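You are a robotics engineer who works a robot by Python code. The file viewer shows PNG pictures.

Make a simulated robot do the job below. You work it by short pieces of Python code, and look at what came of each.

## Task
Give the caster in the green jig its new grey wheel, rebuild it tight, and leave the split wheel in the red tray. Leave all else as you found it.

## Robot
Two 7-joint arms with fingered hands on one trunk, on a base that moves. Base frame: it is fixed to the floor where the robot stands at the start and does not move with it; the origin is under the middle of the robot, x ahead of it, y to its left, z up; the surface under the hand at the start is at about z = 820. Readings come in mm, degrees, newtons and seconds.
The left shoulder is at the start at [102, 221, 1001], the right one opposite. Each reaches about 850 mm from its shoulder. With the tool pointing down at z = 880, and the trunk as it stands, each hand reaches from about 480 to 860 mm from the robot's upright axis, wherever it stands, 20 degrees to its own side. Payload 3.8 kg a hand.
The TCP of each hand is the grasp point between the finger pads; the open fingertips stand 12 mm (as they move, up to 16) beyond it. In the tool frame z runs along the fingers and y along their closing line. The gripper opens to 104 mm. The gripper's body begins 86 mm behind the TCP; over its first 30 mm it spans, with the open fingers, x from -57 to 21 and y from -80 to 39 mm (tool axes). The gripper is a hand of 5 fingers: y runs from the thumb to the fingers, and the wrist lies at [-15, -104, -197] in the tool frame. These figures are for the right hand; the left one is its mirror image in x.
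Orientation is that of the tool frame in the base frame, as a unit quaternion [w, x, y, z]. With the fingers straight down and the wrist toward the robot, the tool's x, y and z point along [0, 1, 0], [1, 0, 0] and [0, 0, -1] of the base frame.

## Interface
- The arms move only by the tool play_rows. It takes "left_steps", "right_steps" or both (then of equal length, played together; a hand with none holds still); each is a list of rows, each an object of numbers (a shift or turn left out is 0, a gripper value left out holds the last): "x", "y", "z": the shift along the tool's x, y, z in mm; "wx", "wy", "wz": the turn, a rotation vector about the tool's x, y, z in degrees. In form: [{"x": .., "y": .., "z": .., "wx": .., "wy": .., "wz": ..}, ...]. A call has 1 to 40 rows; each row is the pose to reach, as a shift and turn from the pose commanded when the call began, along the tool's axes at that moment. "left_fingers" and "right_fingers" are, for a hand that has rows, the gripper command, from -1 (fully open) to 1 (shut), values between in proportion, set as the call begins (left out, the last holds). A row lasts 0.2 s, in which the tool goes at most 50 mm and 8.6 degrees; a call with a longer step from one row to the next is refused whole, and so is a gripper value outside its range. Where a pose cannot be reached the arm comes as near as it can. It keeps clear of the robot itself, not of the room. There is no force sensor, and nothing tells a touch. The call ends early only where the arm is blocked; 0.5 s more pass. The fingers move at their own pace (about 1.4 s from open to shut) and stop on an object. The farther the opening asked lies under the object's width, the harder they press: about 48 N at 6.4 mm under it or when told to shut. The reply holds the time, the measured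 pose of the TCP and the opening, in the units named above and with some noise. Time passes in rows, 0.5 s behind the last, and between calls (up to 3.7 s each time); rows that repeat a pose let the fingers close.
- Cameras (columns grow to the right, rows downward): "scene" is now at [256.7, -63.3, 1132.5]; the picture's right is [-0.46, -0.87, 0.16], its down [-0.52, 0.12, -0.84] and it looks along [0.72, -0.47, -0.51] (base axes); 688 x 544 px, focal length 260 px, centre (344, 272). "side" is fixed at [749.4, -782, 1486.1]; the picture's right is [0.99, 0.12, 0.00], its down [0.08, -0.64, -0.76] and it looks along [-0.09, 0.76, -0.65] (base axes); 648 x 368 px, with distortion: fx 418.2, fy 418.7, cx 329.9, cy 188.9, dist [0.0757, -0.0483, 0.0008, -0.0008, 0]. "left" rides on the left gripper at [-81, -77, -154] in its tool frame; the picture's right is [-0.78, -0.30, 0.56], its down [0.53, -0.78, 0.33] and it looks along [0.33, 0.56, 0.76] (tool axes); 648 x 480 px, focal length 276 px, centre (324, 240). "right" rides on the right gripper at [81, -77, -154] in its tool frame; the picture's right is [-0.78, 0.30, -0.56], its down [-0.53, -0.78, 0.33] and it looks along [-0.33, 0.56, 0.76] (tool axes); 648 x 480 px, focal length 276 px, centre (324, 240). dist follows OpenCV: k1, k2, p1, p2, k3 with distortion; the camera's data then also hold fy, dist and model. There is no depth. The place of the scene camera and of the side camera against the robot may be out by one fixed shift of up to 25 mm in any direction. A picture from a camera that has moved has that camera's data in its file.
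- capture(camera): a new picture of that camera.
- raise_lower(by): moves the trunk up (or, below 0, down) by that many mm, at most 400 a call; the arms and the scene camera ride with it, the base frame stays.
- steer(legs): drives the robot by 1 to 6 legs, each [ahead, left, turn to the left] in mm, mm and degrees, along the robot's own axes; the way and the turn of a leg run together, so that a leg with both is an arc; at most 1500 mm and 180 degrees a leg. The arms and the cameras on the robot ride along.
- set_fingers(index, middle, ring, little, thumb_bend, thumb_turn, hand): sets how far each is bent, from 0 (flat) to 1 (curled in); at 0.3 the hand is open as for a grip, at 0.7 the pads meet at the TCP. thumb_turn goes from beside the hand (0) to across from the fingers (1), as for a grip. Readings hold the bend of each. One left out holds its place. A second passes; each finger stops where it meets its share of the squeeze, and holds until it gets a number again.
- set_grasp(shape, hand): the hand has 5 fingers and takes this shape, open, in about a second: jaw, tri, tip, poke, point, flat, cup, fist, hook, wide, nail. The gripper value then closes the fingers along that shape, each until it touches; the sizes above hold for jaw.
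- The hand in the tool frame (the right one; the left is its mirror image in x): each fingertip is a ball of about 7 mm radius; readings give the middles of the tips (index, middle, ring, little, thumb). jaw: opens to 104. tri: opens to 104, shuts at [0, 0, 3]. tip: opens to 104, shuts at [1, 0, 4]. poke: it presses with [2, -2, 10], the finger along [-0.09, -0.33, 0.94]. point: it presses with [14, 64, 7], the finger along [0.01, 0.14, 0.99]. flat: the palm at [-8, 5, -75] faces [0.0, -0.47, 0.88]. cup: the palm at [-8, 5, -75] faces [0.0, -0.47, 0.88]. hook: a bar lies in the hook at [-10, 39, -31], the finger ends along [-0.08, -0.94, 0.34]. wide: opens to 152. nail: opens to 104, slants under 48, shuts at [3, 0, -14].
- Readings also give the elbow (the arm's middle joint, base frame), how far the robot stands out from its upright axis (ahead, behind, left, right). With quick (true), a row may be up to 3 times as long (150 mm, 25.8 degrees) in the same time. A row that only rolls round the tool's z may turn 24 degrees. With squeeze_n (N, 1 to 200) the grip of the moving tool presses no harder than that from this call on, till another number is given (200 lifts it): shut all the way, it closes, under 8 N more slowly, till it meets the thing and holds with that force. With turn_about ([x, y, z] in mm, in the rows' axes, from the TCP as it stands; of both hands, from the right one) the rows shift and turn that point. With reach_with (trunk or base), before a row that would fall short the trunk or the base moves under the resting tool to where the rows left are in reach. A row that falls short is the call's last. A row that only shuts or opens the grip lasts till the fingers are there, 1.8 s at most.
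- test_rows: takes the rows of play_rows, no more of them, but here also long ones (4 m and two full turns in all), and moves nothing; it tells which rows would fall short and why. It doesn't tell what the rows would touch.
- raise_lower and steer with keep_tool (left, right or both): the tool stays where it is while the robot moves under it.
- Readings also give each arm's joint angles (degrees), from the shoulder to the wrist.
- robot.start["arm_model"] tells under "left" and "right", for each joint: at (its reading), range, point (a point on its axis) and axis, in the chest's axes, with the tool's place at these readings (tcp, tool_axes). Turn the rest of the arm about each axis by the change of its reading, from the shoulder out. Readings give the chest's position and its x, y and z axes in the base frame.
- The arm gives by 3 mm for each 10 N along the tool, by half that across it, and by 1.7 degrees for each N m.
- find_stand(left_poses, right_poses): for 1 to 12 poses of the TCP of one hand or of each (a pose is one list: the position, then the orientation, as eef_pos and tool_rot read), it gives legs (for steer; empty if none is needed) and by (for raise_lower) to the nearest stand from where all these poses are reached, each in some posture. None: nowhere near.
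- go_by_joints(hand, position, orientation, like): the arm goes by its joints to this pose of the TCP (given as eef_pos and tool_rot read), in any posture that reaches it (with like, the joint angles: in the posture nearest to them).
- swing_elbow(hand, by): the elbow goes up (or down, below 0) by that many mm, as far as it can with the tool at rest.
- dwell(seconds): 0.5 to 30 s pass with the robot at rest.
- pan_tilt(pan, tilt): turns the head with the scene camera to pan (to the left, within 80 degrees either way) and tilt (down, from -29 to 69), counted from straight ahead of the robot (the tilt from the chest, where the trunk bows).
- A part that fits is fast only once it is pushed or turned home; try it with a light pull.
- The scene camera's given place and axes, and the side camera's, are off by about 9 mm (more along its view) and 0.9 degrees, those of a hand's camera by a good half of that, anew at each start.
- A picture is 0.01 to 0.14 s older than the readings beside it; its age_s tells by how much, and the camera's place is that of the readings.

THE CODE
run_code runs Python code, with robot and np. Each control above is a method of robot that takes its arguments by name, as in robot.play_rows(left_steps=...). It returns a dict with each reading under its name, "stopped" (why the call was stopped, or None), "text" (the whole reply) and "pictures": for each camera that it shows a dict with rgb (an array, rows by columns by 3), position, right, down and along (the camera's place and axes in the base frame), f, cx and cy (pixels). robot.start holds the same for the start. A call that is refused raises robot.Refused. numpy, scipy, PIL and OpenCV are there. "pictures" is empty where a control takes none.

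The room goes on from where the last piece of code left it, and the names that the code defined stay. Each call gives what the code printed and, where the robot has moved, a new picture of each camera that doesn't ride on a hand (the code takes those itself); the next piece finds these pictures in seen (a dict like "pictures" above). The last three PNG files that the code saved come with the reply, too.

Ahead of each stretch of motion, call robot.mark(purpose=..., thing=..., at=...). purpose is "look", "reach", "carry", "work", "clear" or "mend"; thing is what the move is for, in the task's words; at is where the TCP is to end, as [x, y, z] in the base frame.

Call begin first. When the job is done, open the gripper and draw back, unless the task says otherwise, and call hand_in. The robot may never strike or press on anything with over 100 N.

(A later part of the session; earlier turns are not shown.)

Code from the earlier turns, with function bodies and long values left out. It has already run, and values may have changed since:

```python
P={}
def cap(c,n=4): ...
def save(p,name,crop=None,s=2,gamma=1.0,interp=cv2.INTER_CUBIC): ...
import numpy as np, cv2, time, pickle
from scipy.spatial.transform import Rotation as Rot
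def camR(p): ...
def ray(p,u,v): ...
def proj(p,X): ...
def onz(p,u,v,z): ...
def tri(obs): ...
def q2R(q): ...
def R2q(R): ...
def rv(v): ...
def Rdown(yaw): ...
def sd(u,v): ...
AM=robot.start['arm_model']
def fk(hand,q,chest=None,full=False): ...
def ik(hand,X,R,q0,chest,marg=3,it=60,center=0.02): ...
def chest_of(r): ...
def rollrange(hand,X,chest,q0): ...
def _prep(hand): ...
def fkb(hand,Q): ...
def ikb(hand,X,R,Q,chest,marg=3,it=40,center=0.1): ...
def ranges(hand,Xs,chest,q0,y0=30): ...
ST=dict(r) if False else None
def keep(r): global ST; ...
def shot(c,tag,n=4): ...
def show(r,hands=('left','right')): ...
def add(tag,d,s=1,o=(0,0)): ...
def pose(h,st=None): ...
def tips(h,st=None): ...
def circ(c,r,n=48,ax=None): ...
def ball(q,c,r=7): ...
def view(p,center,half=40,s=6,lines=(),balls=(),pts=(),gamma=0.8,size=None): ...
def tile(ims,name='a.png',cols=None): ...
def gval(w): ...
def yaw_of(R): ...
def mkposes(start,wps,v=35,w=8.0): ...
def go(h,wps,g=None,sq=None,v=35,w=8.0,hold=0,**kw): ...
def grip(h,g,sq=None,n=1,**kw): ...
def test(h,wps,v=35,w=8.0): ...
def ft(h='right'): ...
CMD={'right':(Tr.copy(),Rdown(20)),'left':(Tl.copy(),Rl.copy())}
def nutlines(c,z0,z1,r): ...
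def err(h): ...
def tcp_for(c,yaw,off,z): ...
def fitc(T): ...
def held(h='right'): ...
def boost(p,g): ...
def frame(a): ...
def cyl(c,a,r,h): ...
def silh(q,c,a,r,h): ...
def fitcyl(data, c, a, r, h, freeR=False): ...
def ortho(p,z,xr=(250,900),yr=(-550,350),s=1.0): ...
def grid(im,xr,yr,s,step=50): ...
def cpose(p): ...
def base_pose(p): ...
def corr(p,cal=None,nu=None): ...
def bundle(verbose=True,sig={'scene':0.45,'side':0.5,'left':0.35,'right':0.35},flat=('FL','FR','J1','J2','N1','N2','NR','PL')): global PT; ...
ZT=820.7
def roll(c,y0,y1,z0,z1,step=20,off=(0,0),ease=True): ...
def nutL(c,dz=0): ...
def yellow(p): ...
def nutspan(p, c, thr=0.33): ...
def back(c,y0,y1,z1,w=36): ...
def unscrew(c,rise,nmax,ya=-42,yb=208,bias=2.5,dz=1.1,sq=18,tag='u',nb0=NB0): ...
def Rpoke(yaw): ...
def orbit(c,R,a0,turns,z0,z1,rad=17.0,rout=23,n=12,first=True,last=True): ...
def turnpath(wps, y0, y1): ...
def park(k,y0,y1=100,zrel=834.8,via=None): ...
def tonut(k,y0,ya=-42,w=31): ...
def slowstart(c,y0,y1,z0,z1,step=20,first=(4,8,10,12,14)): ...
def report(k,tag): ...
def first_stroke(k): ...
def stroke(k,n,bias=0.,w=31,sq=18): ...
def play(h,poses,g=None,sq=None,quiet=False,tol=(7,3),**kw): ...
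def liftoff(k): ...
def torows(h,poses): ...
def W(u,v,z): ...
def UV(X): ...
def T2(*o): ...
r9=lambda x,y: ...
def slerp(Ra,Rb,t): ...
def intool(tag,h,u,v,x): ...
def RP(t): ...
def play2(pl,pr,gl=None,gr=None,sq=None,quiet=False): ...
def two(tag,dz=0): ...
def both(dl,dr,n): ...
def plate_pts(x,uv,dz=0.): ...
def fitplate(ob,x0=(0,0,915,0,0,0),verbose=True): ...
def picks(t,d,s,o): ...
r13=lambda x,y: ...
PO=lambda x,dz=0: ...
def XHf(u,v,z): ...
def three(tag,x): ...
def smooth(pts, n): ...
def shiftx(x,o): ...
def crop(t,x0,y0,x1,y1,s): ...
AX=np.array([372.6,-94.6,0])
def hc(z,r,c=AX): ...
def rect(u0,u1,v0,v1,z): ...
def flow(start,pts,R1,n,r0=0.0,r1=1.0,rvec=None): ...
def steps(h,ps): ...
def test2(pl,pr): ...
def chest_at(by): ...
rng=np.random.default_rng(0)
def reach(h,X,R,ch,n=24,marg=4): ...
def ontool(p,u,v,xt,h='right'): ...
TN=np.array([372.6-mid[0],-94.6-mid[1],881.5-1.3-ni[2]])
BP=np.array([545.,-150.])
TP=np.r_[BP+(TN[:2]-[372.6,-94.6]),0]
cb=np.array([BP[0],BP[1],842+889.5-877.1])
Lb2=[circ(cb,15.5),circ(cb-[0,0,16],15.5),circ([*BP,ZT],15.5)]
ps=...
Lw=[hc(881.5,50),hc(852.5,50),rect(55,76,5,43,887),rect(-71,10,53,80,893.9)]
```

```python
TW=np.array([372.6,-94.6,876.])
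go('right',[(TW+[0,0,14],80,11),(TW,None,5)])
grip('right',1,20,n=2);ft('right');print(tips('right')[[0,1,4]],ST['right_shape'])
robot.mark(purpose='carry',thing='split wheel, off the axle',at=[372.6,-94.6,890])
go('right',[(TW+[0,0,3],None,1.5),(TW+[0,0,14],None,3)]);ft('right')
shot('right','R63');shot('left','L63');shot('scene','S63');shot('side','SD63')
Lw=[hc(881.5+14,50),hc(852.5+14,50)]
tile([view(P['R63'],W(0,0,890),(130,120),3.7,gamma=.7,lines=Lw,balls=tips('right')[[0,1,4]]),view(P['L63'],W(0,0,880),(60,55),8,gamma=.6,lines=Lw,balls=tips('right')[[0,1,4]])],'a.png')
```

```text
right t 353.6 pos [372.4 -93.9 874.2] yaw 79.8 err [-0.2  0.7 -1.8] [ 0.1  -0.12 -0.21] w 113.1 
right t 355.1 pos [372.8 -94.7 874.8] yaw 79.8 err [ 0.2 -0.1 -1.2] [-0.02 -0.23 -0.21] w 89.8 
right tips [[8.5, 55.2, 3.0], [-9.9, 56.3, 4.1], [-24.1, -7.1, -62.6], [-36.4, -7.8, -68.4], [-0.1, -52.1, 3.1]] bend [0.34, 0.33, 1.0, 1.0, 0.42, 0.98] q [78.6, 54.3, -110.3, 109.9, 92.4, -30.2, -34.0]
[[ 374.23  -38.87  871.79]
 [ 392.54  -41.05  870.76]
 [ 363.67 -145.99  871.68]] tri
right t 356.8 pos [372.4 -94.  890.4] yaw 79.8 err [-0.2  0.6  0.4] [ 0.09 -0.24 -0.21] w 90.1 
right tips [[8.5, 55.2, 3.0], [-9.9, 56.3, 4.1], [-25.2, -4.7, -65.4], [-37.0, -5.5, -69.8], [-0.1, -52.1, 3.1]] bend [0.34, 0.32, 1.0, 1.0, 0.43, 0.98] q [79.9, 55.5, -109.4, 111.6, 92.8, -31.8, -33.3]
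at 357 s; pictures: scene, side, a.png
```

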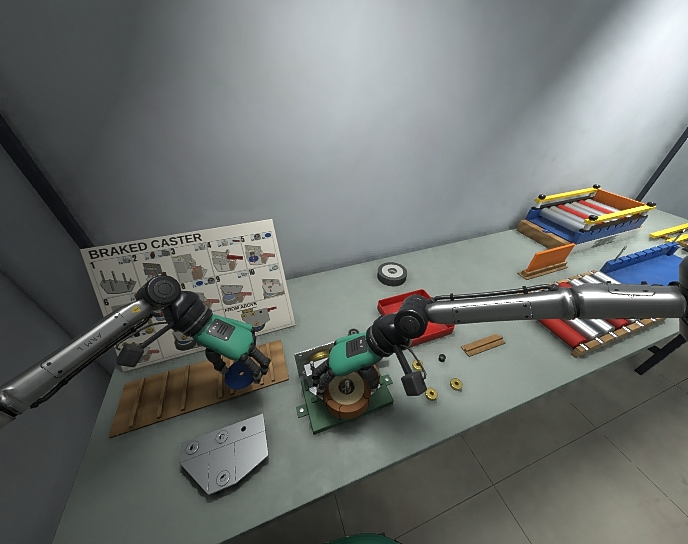

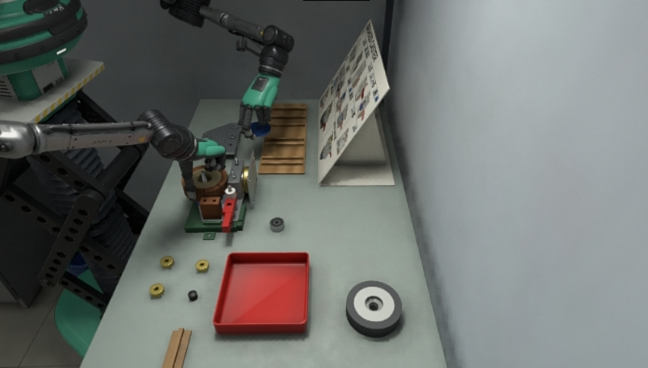

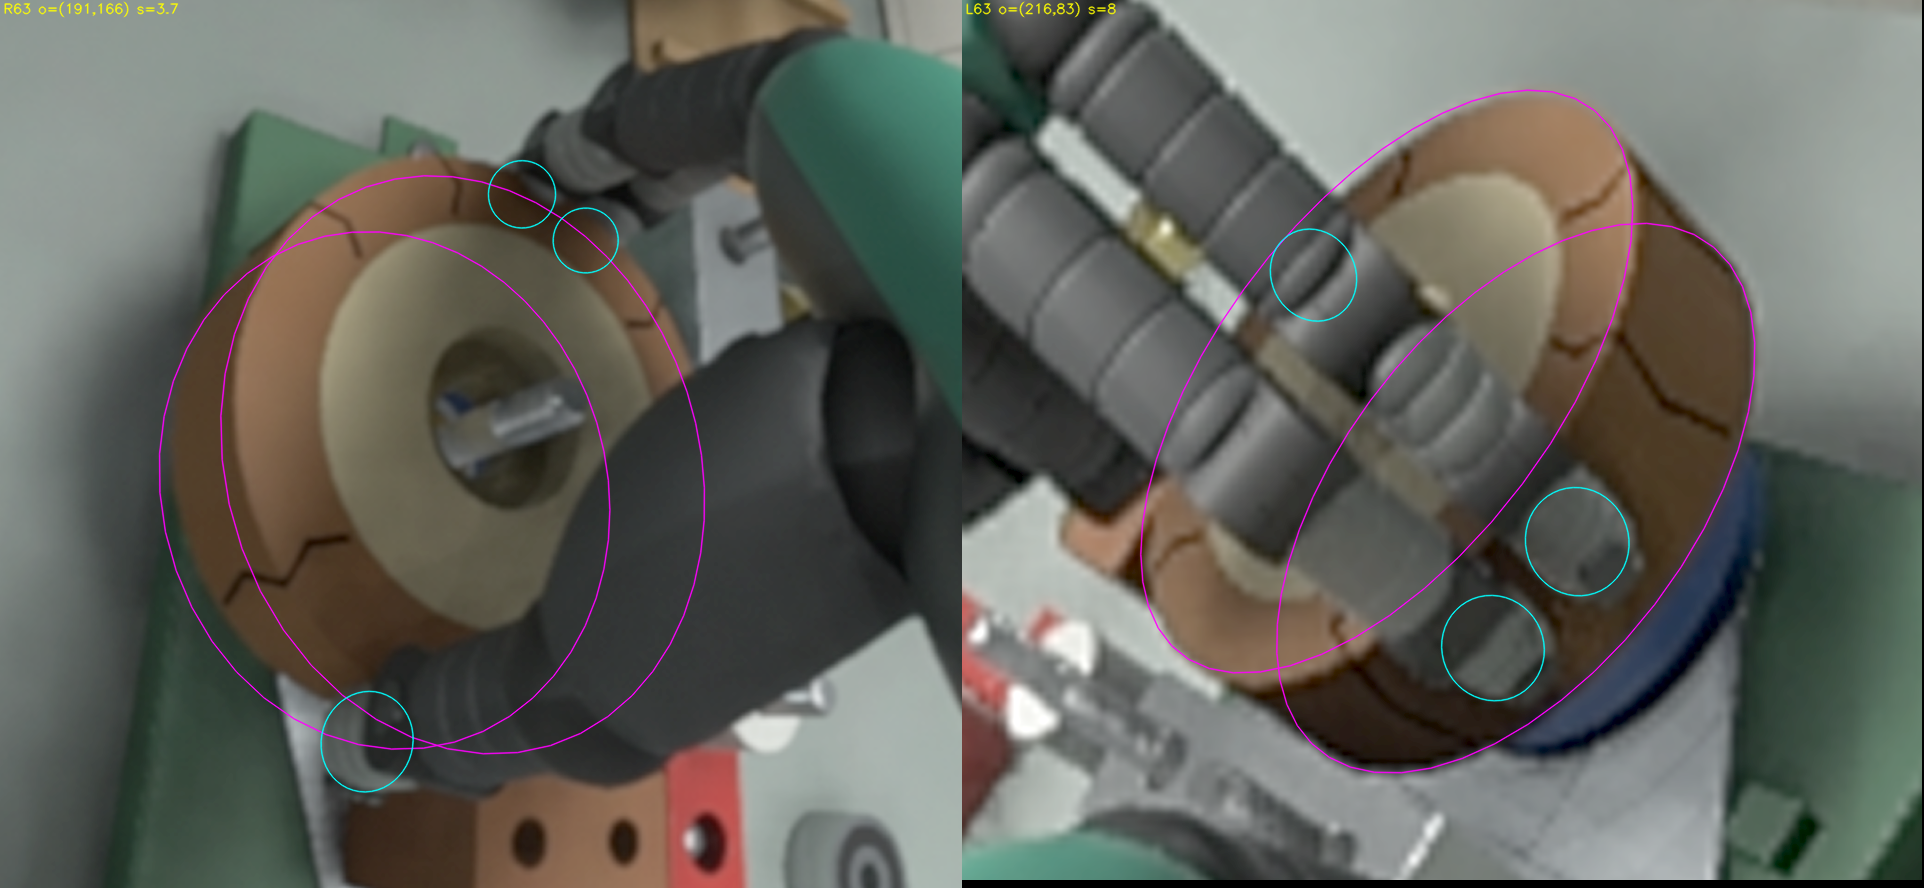

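```python
tile([view(P['SD63'],(305,295),(105,55),9,gamma=.9)],'a.png')
tile([view(P['S49'],(405,300),(50,50),9,gamma=.9),view(P['S2'],(465,150),(90,70),6,gamma=.9)],'b.png')
print({k:v for k,v in PT.items() if k[0] in 'tTwW'})
```

```text
{'wheel': array([ 766.76, -337.92,  849.54])}
at 357 s; pictures: a.png
```

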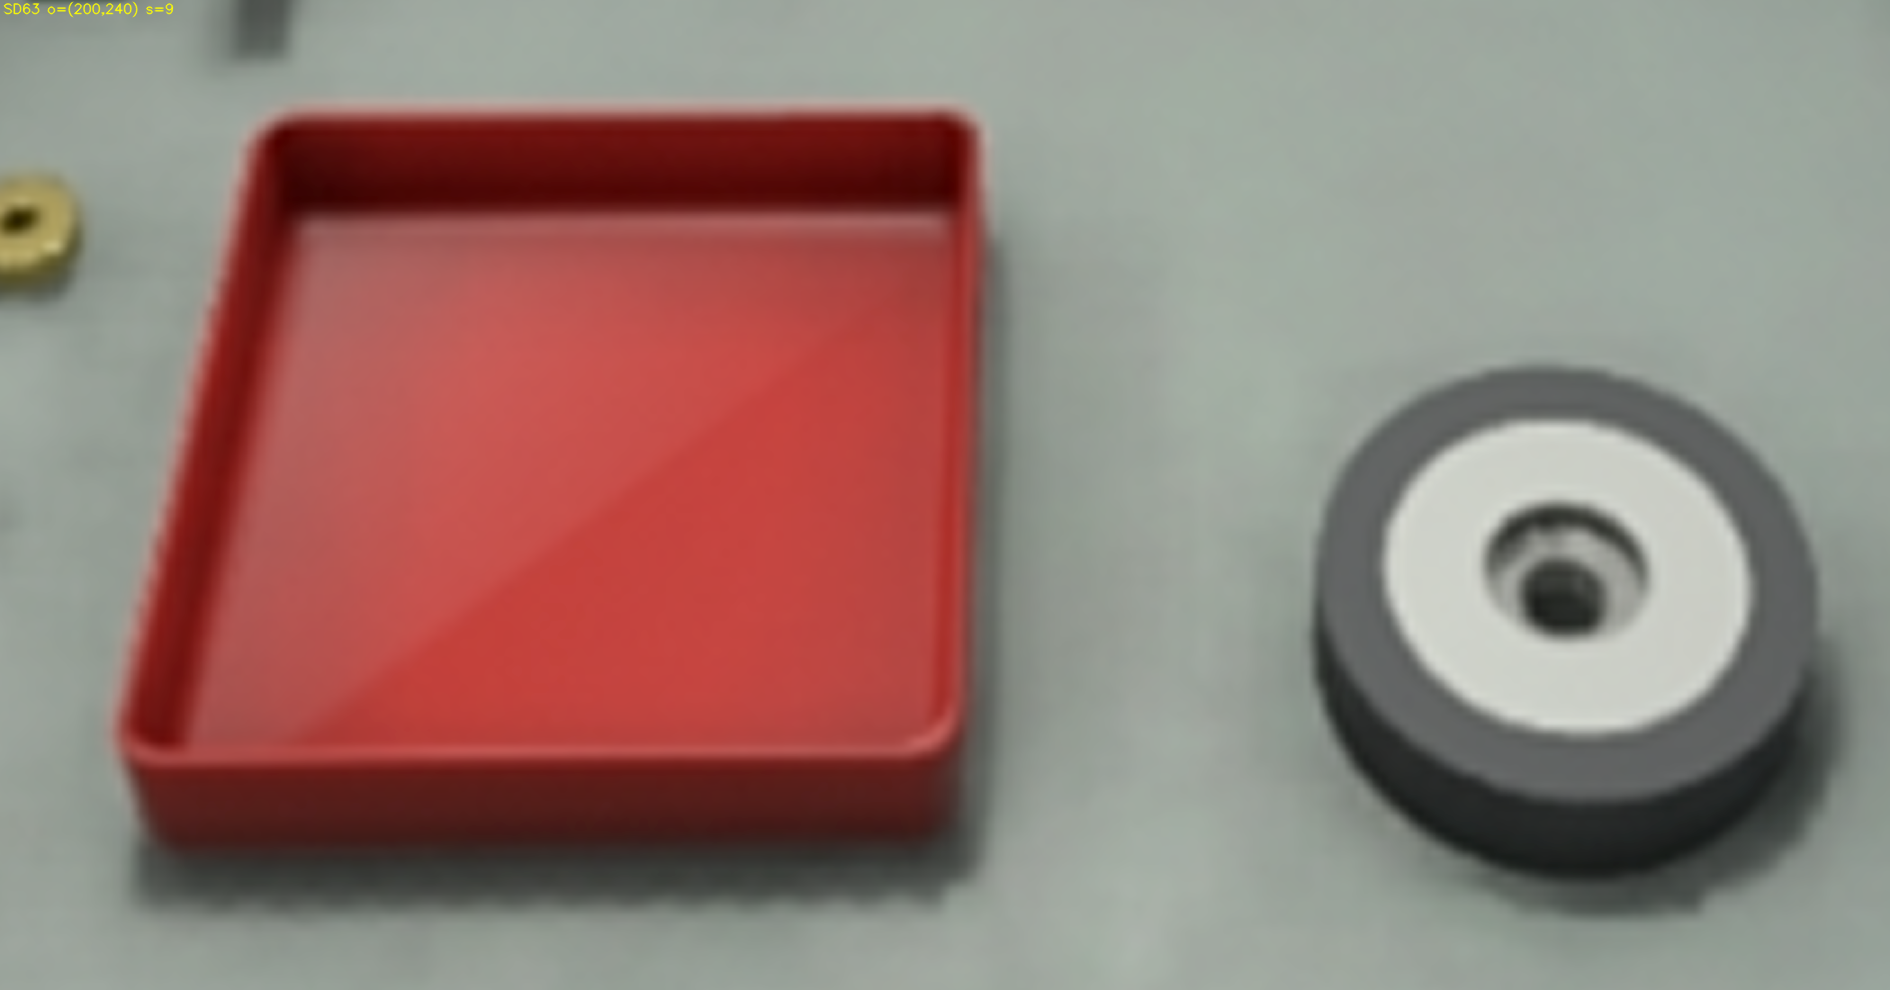

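```python
q=corr(P['SD63'])
b1=onz(q,200+160/9,240+850/9,ZT);b2=onz(q,200+945/9,240+845/9,ZT);print(b1,b2)
for zr in (851,855):
    cs=np.array([onz(q,200+u/9,240+v/9,zr) for u,v in((258,113),(980,108),(953,758),(115,762))]);print(cs,cs.mean(0))
TRAY=cs.mean(0)[:2]
oy=2.4
T1=TW-Rdown(80)[:,1]*2.0
TT=np.r_[TRAY-Rdown(45)[:2,1]*oy,875]
ps=mkposes(CMD['right'],[(T1+[0,0,22],None,5),(T1+[0,0,62],None,8)])
ps+=flow(ps[-1],[T1+[0,0,92],[430,-170,975],[TT[0],TT[1],960],TT],45,18,0.1,0.8);print(steps('right',ps))
test2(None,ps+[(TT-[0,0,30],ps[-1][1])])
```

```text
[ 500.24 -414.83  820.7 ] [ 650.83 -395.91  820.7 ]
[[ 473.7  -258.    851.  ]
 [ 632.1  -237.21  851.  ]
 [ 653.44 -395.62  851.  ]
 [ 496.83 -415.04  851.  ]] [ 564.02 -326.47  851.  ]
[[ 475.38 -261.27  855.  ]
 [ 632.8  -240.61  855.  ]
 [ 654.01 -398.04  855.  ]
 [ 498.37 -417.33  855.  ]] [ 565.14 -329.31  855.  ]
(np.float64(38.0), np.float64(3.6))
every row is in reach
right fingertips at the last pose, as now bent (base frame): [[597.0, -285.0, 842.0], [609.0, -297.0, 841.0], [577.0, -352.0, 910.0], [585.0, -361.0, 915.0], [527.0, -367.0, 842.0]]
at 357 s; pictures: scene, side
```

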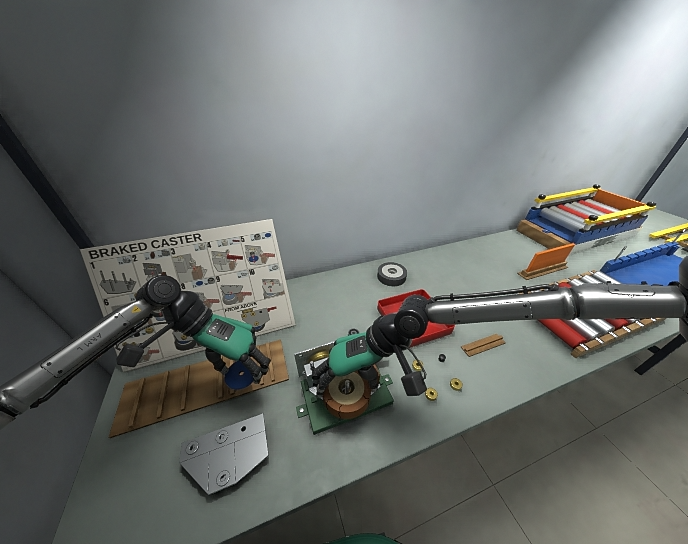

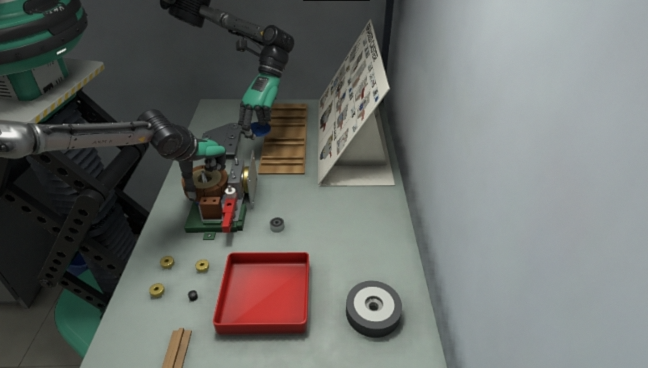

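```python
TT=np.r_[np.array([565,-328.])-Rdown(50)[:2,1]*oy,858]
ps=mkposes(CMD['right'],[(T1+[0,0,22],None,5),(T1+[0,0,64],None,8.5)])
ps+=flow(ps[-1],[T1+[0,0,95],[430,-170,975],[TT[0],TT[1],960],TT],50,19,0.1,0.8);print(steps('right',ps))
robot.mark(purpose='carry',thing='split wheel, into the red tray',at=[float(TT[0]),float(TT[1]),846])
play('right',ps);ft('right')
shot('right','R64');shot('left','L64');shot('scene','S64');shot('side','SD64')
cw=np.array([565,-328,858+6.]);Lw=[circ(cw,50),circ(cw-[0,0,29],50)]
tile([view(P['R64'],cw,(160,146),3,gamma=.7,lines=Lw,balls=tips('right')[[0,1,4]]),view(P['SD64'],cw,(60,55),8,lines=Lw)],'a.png')
tile([view(P['L64'],W(0,0,865),(48,44),10,gamma=.6),view(P['S64'],W(0,0,865),(32,29),15,gamma=.8)],'b.png')
```

```text
(np.float64(37.5), np.float64(2.9))
right t 362.3 pos [ 563.8 -329.6  857.9] yaw 50.2 err [ 0.34  0.24 -0.1 ] [0.15 0.07 0.23] w 90.4 
right tips [[8.5, 55.2, 3.0], [-9.9, 56.3, 4.1], [-26.6, -4.7, -64.5], [-36.9, -4.9, -70.0], [-0.1, -52.1, 3.1]] bend [0.34, 0.32, 1.0, 1.0, 0.43, 0.98] q [70.4, 50.7, -95.7, 57.5, 128.4, -41.7, -66.8]
at 362 s; pictures: scene, side, a.png, b.png
```

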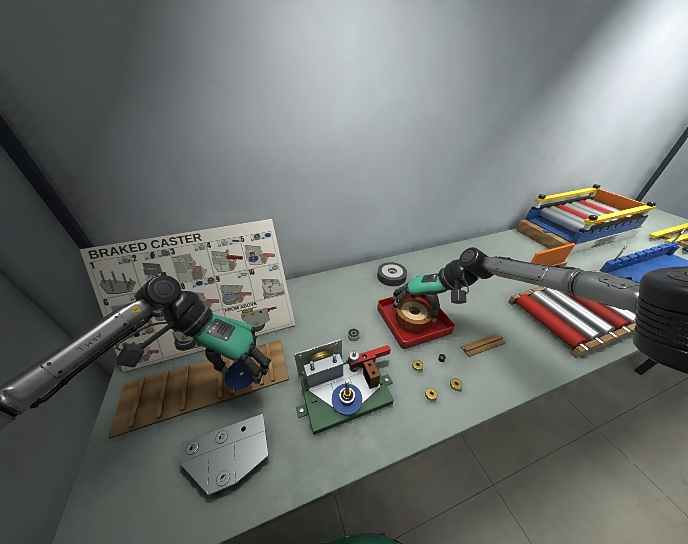

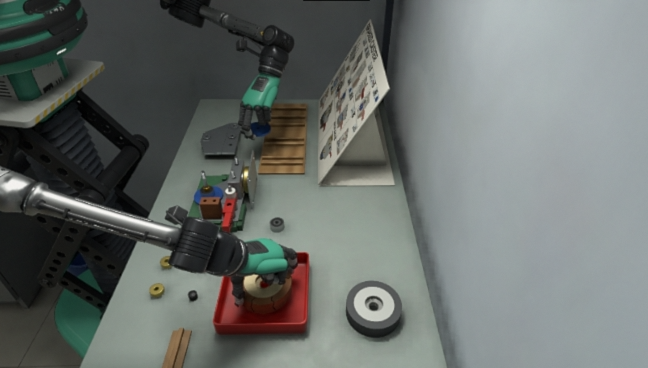

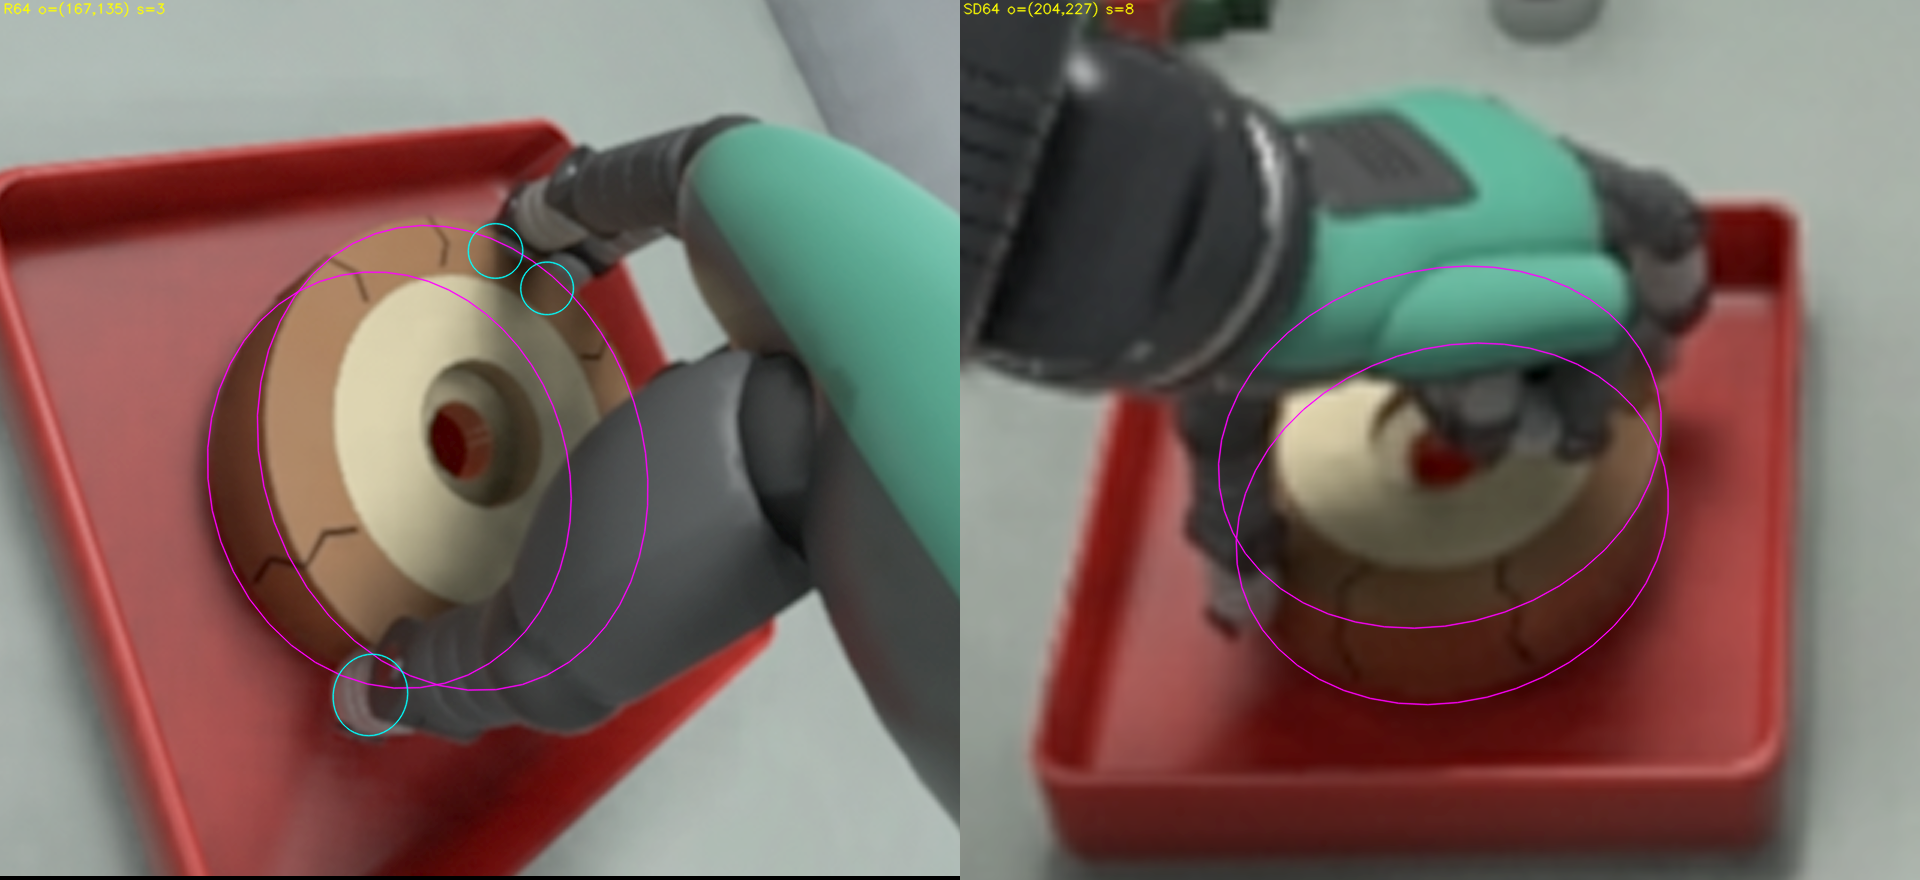

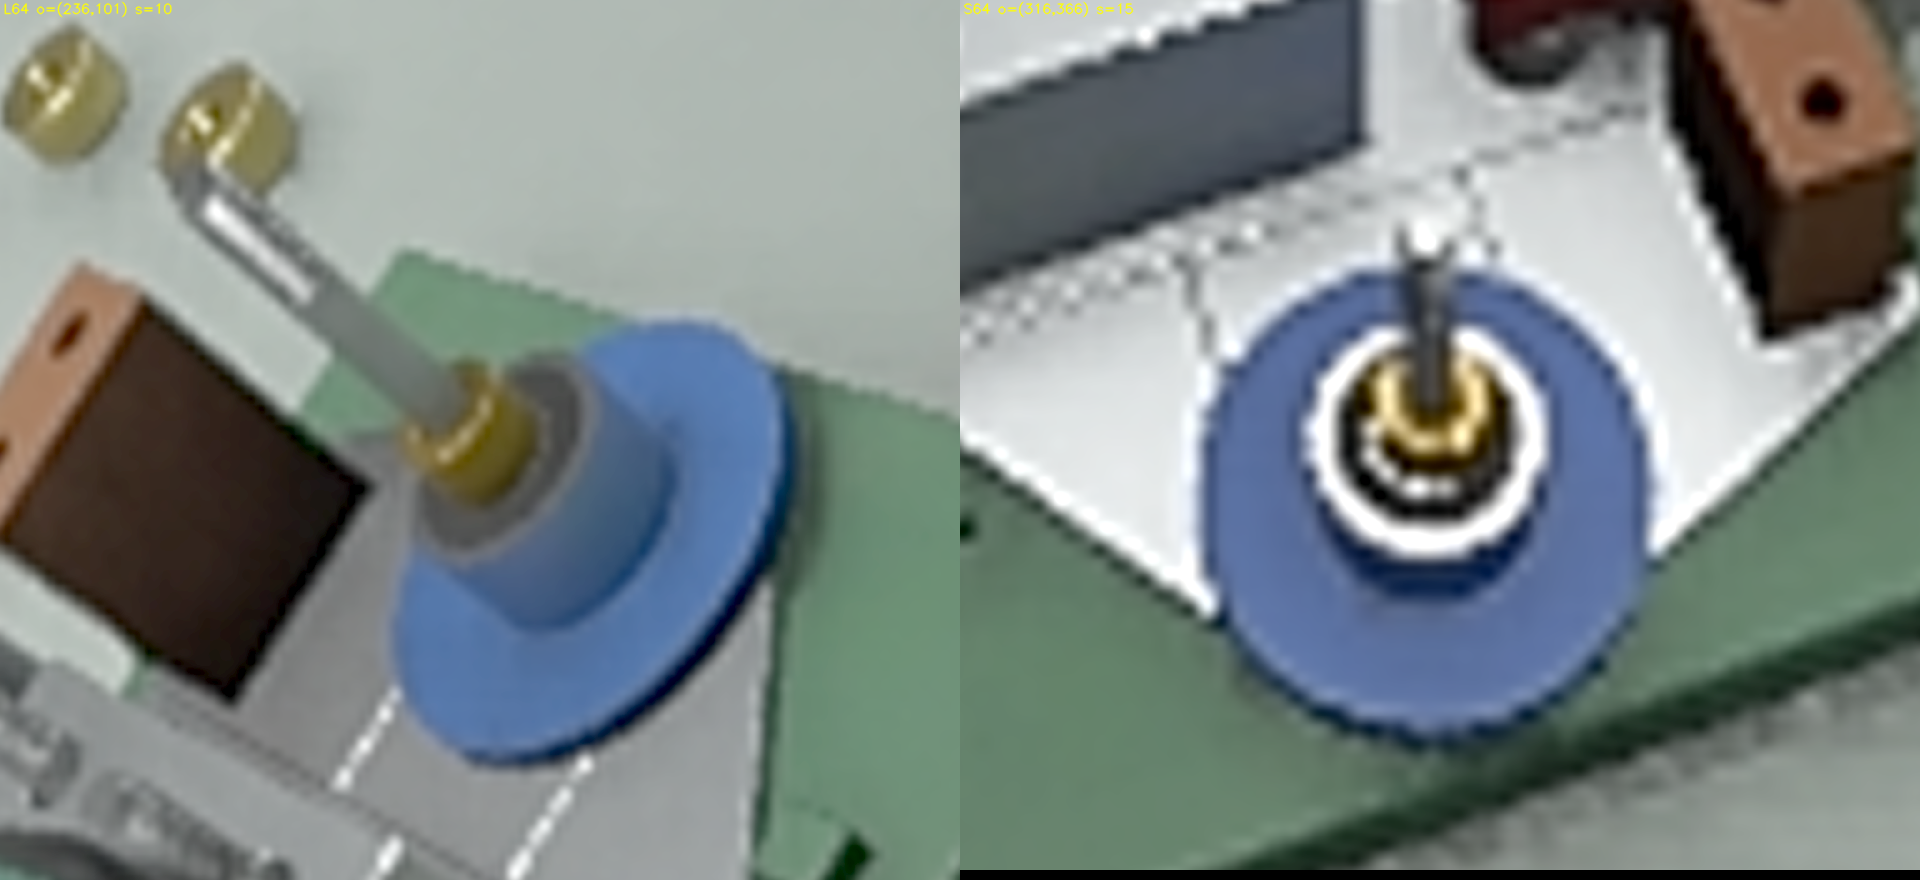

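```python
go('right',[([TT[0],TT[1],850],None,4),([TT[0],TT[1],845.6],None,2.2)])
robot.mark(purpose='clear',thing='split wheel in the red tray',at=[600,-332,905])
keep(robot.set_fingers(index=0.25,middle=0.25,thumb_bend=0.27,hand='right'));ft('right')
ps=flow(CMD['right'],[[TT[0],TT[1],890],[TT[0]+5,TT[1],915],[630,-332,920]],5,11,0.35,1.0);print(steps('right',ps))
play('right',ps);ft('right')
shot('right','R65');shot('scene','S65');shot('side','SD65')
print({k:ST[k] for k in ST if 'elbow' in k or 'chest' in k or 'joint a' in k}, AM['left']['range'])
for h in ('left','right'):
    Q=np.array([ST[h+'_joint angles']],float)
    for by in range(-20,-201,-20):
        Q,e,pts=ikb(h,*CMD[h],Q,chest_at(by),center=0.03,it=15)
        if by%60==0:print(h,by,Q[0].round(),e.round(4),pts[0,3].round())
```

```text
right t 363.4 pos [ 562.9 -329.1  846.3] yaw 50.4 err [-0.56  0.74  0.7 ] [0.   0.   0.38] w 90.3 
right tips [[7.3, 65.2, 0.2], [-11.1, 68.0, 3.2], [-26.6, -4.7, -64.5], [-36.9, -4.9, -70.0], [-4.4, -62.2, 0.3]] bend [0.27, 0.25, 1.0, 1.0, 0.25, 0.98] q [68.6, 49.3, -94.7, 55.3, 128.9, -41.4, -68.5]
(np.float64(19.5), np.float64(8.1))
right t 367.4 pos [ 630.  -330.3  920.1] yaw 4.8 err [0.  1.7 0.1] [ 0.33 -0.15 -0.22] w 113.3 
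right tips [[6.9, 66.7, 0.7], [-11.1, 68.0, 3.2], [-26.6, -4.7, -64.5], [-36.9, -4.9, -70.0], [-4.4, -62.2, 0.3]] bend [0.25, 0.25, 1.0, 1.0, 0.25, 0.98] q [92.9, 46.3, -121.9, 67.2, 87.3, -26.3, 25.2]
{'left_joint angles': [46.9, 36.5, -53.5, 83.3, -89.1, 81.8, 102.5], 'left_elbow': [208.1, 378.2, 1113.0], 'right_joint angles': [92.9, 46.3, -121.9, 67.2, 87.3, -26.3, 25.2], 'right_elbow': [240.9, -415.1, 1264.1], 'chest position': [-21.1, -0.3, 1277.3], 'chest axes': [[0.9995, 0.0, -0.0322], [0.0, 1.0, 0.0001], [0.0322, -0.0001, 0.9995]]} [[-66.0, 170.0], [-23.0, 147.0], [-147.0, 147.0], [2.0, 144.0], [-164.0, 164.0], [-115.0, 115.0], [-172.0, 172.0]]
left -60 [ 51.  43. -54.  95. -84.  84. 111.] [0.] [ 224.  401. 1075.]
left -120 [ 57.  47. -54. 103. -78.  85. 118.] [0.] [ 245.  419. 1040.]
left -180 [ 64.  51. -54. 109. -71.  87. 125.] [0.] [ 268.  432. 1008.]
right -60 [  96.   56. -113.   79.   79.  -37.   28.] [0.] [ 227. -447. 1217.]
right -120 [  99.   62. -104.   88.   77.  -48.   27.] [0.] [ 220. -467. 1162.]
right -180 [101.  67. -97.  94.  78. -57.  26.] [0.] [ 221. -478. 1107.]
at 367 s; pictures: scene, side
```

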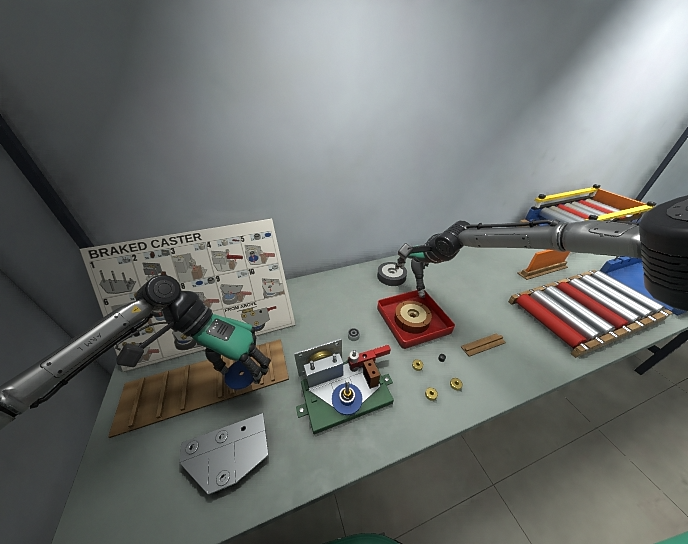

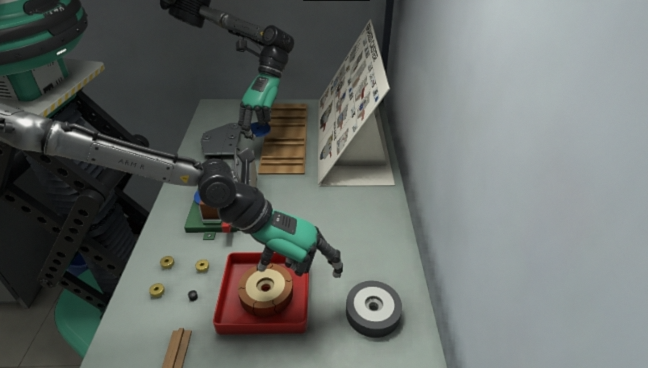

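```python
NW=np.array([766.8,-337.9])
r=robot.test_rows(right_steps=torows('right',mkposes(CMD['right'],[([NW[0],NW[1],890],-10),([NW[0],NW[1],843],-10)])));print(r['text'][:400])
robot.mark(purpose='reach',thing='new grey wheel',at=[766.8,-337.9,843])
r=keep(robot.raise_lower(by=-180,keep_tool='both'));print(r['stopped'],r['text'][:300])
for h in('left','right'):
    X,R=pose(h);print(h,X,X-CMD[h][0],np.degrees(Rot.from_matrix(R@CMD[h][1].T).as_rotvec()),ST[h+'_elbow'],ST[h+'_gripper_width'])
print(chest_of(ST))
for y in (5,-10,-25):
    test('right',[([NW[0],NW[1],890],y),([NW[0],NW[1],843],y)])
```

```text
right hand would fall short: row 4, 5, 6, 7 (row 4: the arm is stretched; short by 32.0 mm and 3.0 degrees; the last pose is in reach with the trunk moved by -250.0 mm; with reach_with the robot looks for a place from which the rows are in reach)
right fingertips at the last pose, as now bent (base frame): [[833.0, -342.0, 843.0], [832.0, -360.0, 840.0], [757.0, -362.0, 908.0], [755.0, -373.0, 913
None time: 370.6
left_eef_pos: [441.3, 115.2, 905.9]
left_tool_rot: [0.0, 0.985, -0.173, 0.002]
left_gripper_width: 56.4
left_shape: tri
left_bend: [0.49, 0.5, 1.0, 1.0, 0.47, 1.0]
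left_fingertips: [[-9.2, 34.9, 4.5], [9.0, 33.1, 3.5], [25.0, -3.7, -65.6], [36.8, -6.0, -70.5], [-0.5, -37.6, 3.8]]
left_jo
left [441.3 115.2 905.9] [1.3 0.2 0.9] [-0.04 -0.23  0.08] [267.2, 406.7, 969.9] 56.4
right [ 630.1 -330.5  922.1] [0.1 1.5 2.1] [ 0.25 -0.23 -0.22] [217.9, -468.5, 1136.9] 113.3
(array([  31.3,    0.4, 1095. ]), array([[ 0.98,  0.  ,  0.21],
       [ 0.  ,  1.  , -0.  ],
       [-0.21,  0.  ,  0.98]]))
every row is in reach
right fingertips at the last pose, as now bent (base frame): [[833.0, -324.0, 843.0], [836.0, -342.0, 840.0], [765.0, -363.0, 908.0], [766.0, -374.0, 913.0], [706.0, -346.0, 843.0]]
every row is in reach
right fingertips at the last pose, as now bent (base frame): [[834.0, -341.0, 843.0], [832.0, -360.0, 840.0], [758.0, -362.0, 908.0], [756.0, -372.0, 913.0], [706.0, -330.0, 843.0]]
every row is in reach
right fingertips at the last pose, as now bent (base frame): [[830.0, -358.0, 843.0], [824.0, -376.0, 840.0], [752.0, -358.0, 908.0], [747.0, -368.0, 913.0], [710.0, -314.0, 843.0]]
at 371 s; pictures: scene, side
```

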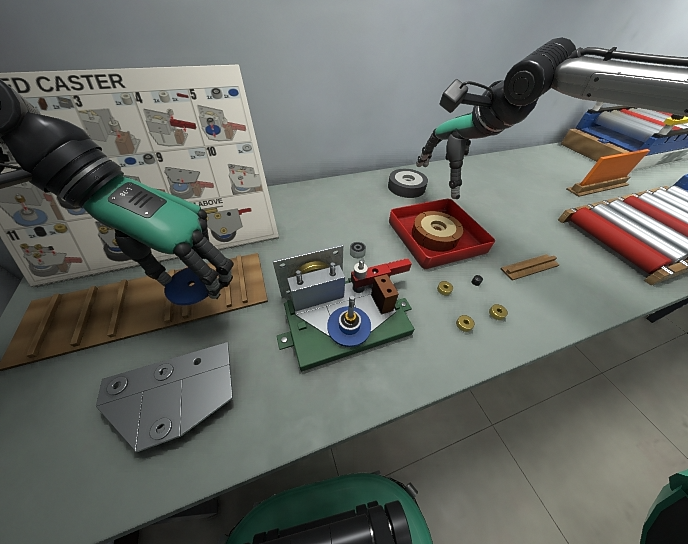

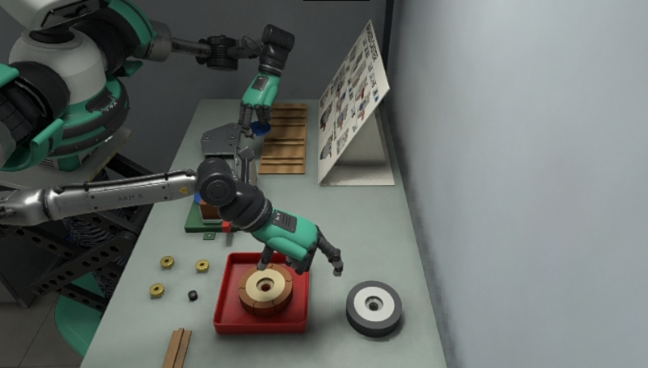

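```python
import re,ast
def sync(h,n=8,apply=True):
    X,R=CMD[h];E=[];A=[];B=[]
    for k in range(n):
        d=rng.uniform(-1,1,3)
        t=robot.test_rows(**{h+'_steps':[dict(x=float(d[0]),y=float(d[1]),z=float(d[2]))]})['text']
        tp=np.array(ast.literal_eval(re.search(r'\[\[.*\]\]',t).group(0)))
        E.append(tp-(X+(d+np.array(ST[h+'_fingertips']))@R.T))
    E=np.array(E);e=E.mean((0,1));print(h,'cmd offset',e,'per tip',E.mean(0).round(1).tolist())
    if apply:CMD[h]=(X+e,R)
    return e
sync('right',apply=False);sync('left',apply=False)
shot('right','R66');shot('scene','S66');shot('side','SD66');shot('left','L66')
cw=np.array([*NW,849.7]);Lw=[circ(cw,50),circ(cw-[0,0,29],50),circ(cw,15.5)]
tile([view(P['R66'],cw,(80,73),6,gamma=.8,lines=Lw),view(P['SD66'],cw+[20,0,0],(60,55),8,lines=Lw)],'a.png')
print(onz(corr(P['SD66']),410,210,ZT),onz(corr(P['SD66']),444,362,ZT))
```

```text
right cmd offset [0.36 1.19 0.89] per tip [[-0.3, 1.0, 1.3], [0.8, 1.2, 0.8], [0.0, 1.6, 1.1], [0.3, 0.8, 0.6], [0.9, 1.5, 0.9]]
left cmd offset [1.5  0.16 0.17] per tip [[1.4, -0.1, 0.3], [1.3, 0.2, -0.7], [1.4, 0.5, 0.2], [1.5, -0.0, 0.3], [1.9, 0.2, 0.6]]
[839.55 -55.68 820.7 ] [ 887.13 -415.46  820.7 ]
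at 371 s; pictures: scene, side, a.png
```

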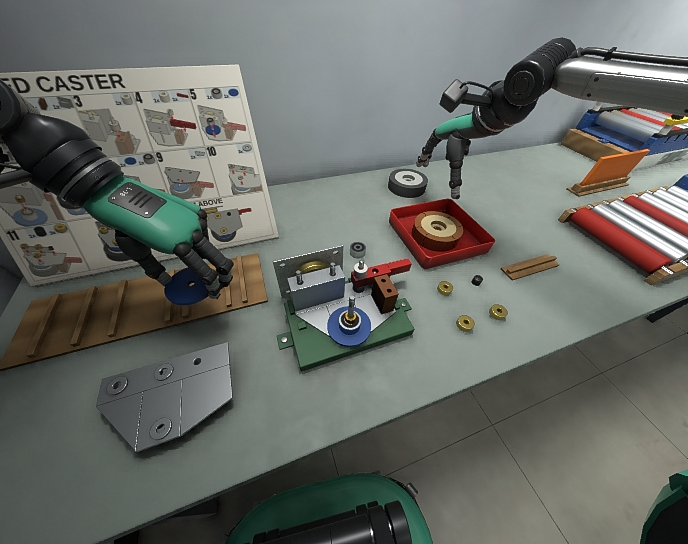

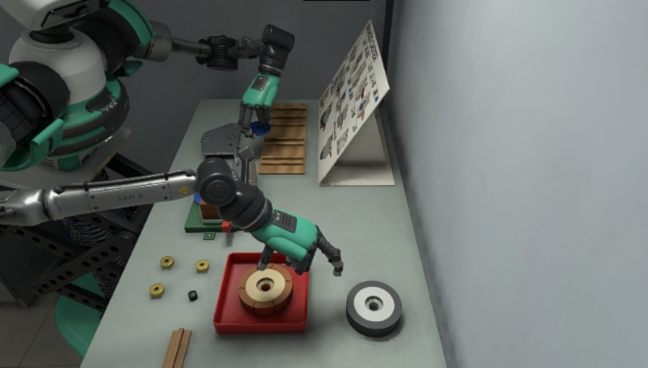

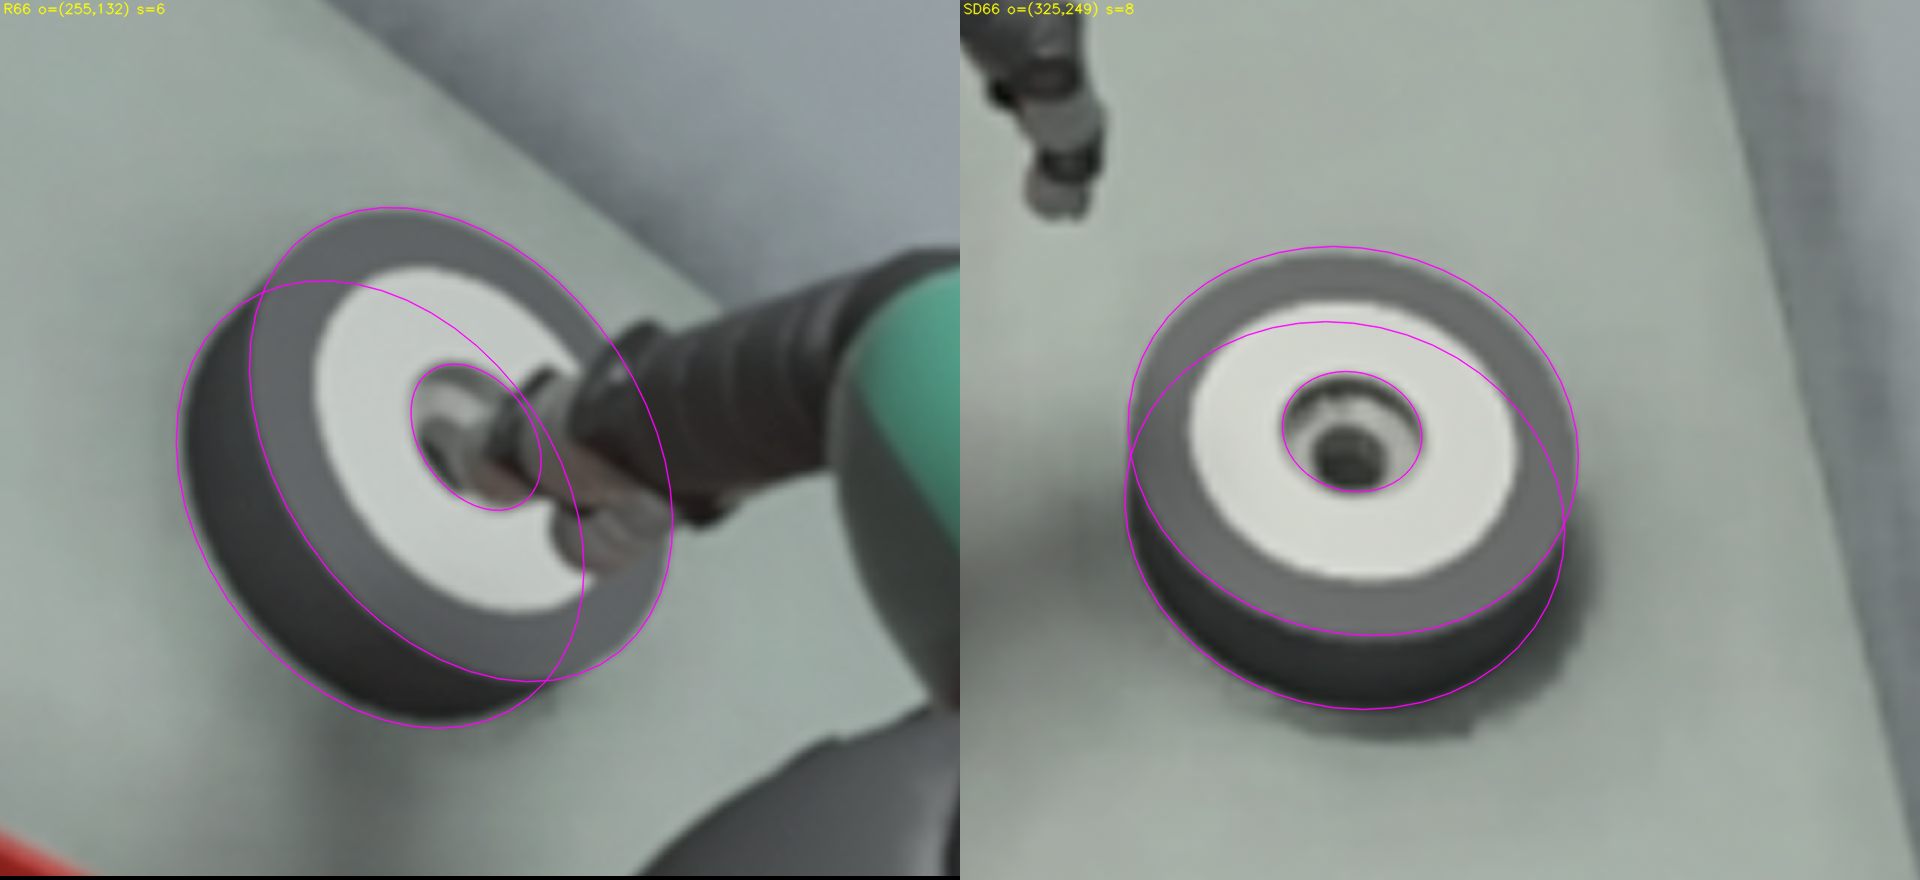

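```python
CMD['right']=(CMD['right'][0]+[0.36,1.19,0.89],CMD['right'][1]);CMD['left']=(CMD['left'][0]+[1.5,0.16,0.17],CMD['left'][1])
NW=np.array([767,-338.2]);TNW=np.r_[NW-Rdown(-5)[:2,1]*2.4,843.3]
ps=flow(CMD['right'],[[720,-336,915],[TNW[0],TNW[1],905],[TNW[0],TNW[1],870],TNW],-5,14,0,0.6);print(steps('right',ps))
play('right',ps);shot('right','R67a')
grip('right',1,20,n=2);ft('right');print(tips('right')[[0,1,4]])
shot('right','R67');shot('side','SD67')
tile([view(P['R67'],cw,(160,146),3,gamma=.8,lines=Lw,balls=tips('right')[[0,1,4]]),view(P['SD67'],cw,(60,55),8,lines=Lw)],'a.png')
# way back
def wayback(X0,R0_):
    ps=flow((X0,R0_),[X0+[0,0,70],X0+[-50,5,125],[560,-260,985],[400,-120,985],[*(AX[:2]-Rdown(80)[:2,1]*2.4),975],[*(AX[:2]-Rdown(80)[:2,1]*2.4),948]],80,28,0.2,0.85);return ps
ps=wayback(*CMD['right']);print(steps('right',ps));test2(None,ps+[(ps[-1][0]-[0,0,74],ps[-1][1])])
```

```text
(np.float64(24.9), np.float64(1.5))
right t 373.7 pos [ 765.  -338.4  843.2] yaw -5.1 err [ 0.39 -0.41 -0.1 ] [ 0.16 -0.01 -0.11] w 113.3 
right t 374.6 pos [ 764.5 -339.   844.4] yaw -5.1 err [-0.11 -1.01  1.1 ] [ 0.16 -0.01 -0.11] w 95.2 
right tips [[8.9, 57.0, 2.8], [-8.6, 55.8, 4.3], [-25.0, -7.0, -57.9], [-35.5, -7.8, -64.4], [-0.7, -55.4, 1.8]] bend [0.33, 0.33, 0.97, 0.97, 0.18, 0.93] q [105.1, 32.3, -108.8, 40.3, 95.2, -44.7, 16.1]
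[[ 822.07 -335.2   841.62]
 [ 819.31 -352.52  840.07]
 [ 709.26 -334.76  842.61]]
(np.float64(37.9), np.float64(6.1))
every row is in reach
right fingertips at the last pose, as now bent (base frame): [[373.0, -40.0, 870.0], [391.0, -44.0, 869.0], [396.0, -108.0, 931.0], [406.0, -111.0, 937.0], [364.0, -152.0, 871.0]]
at 375 s; pictures: scene, side, a.png
```

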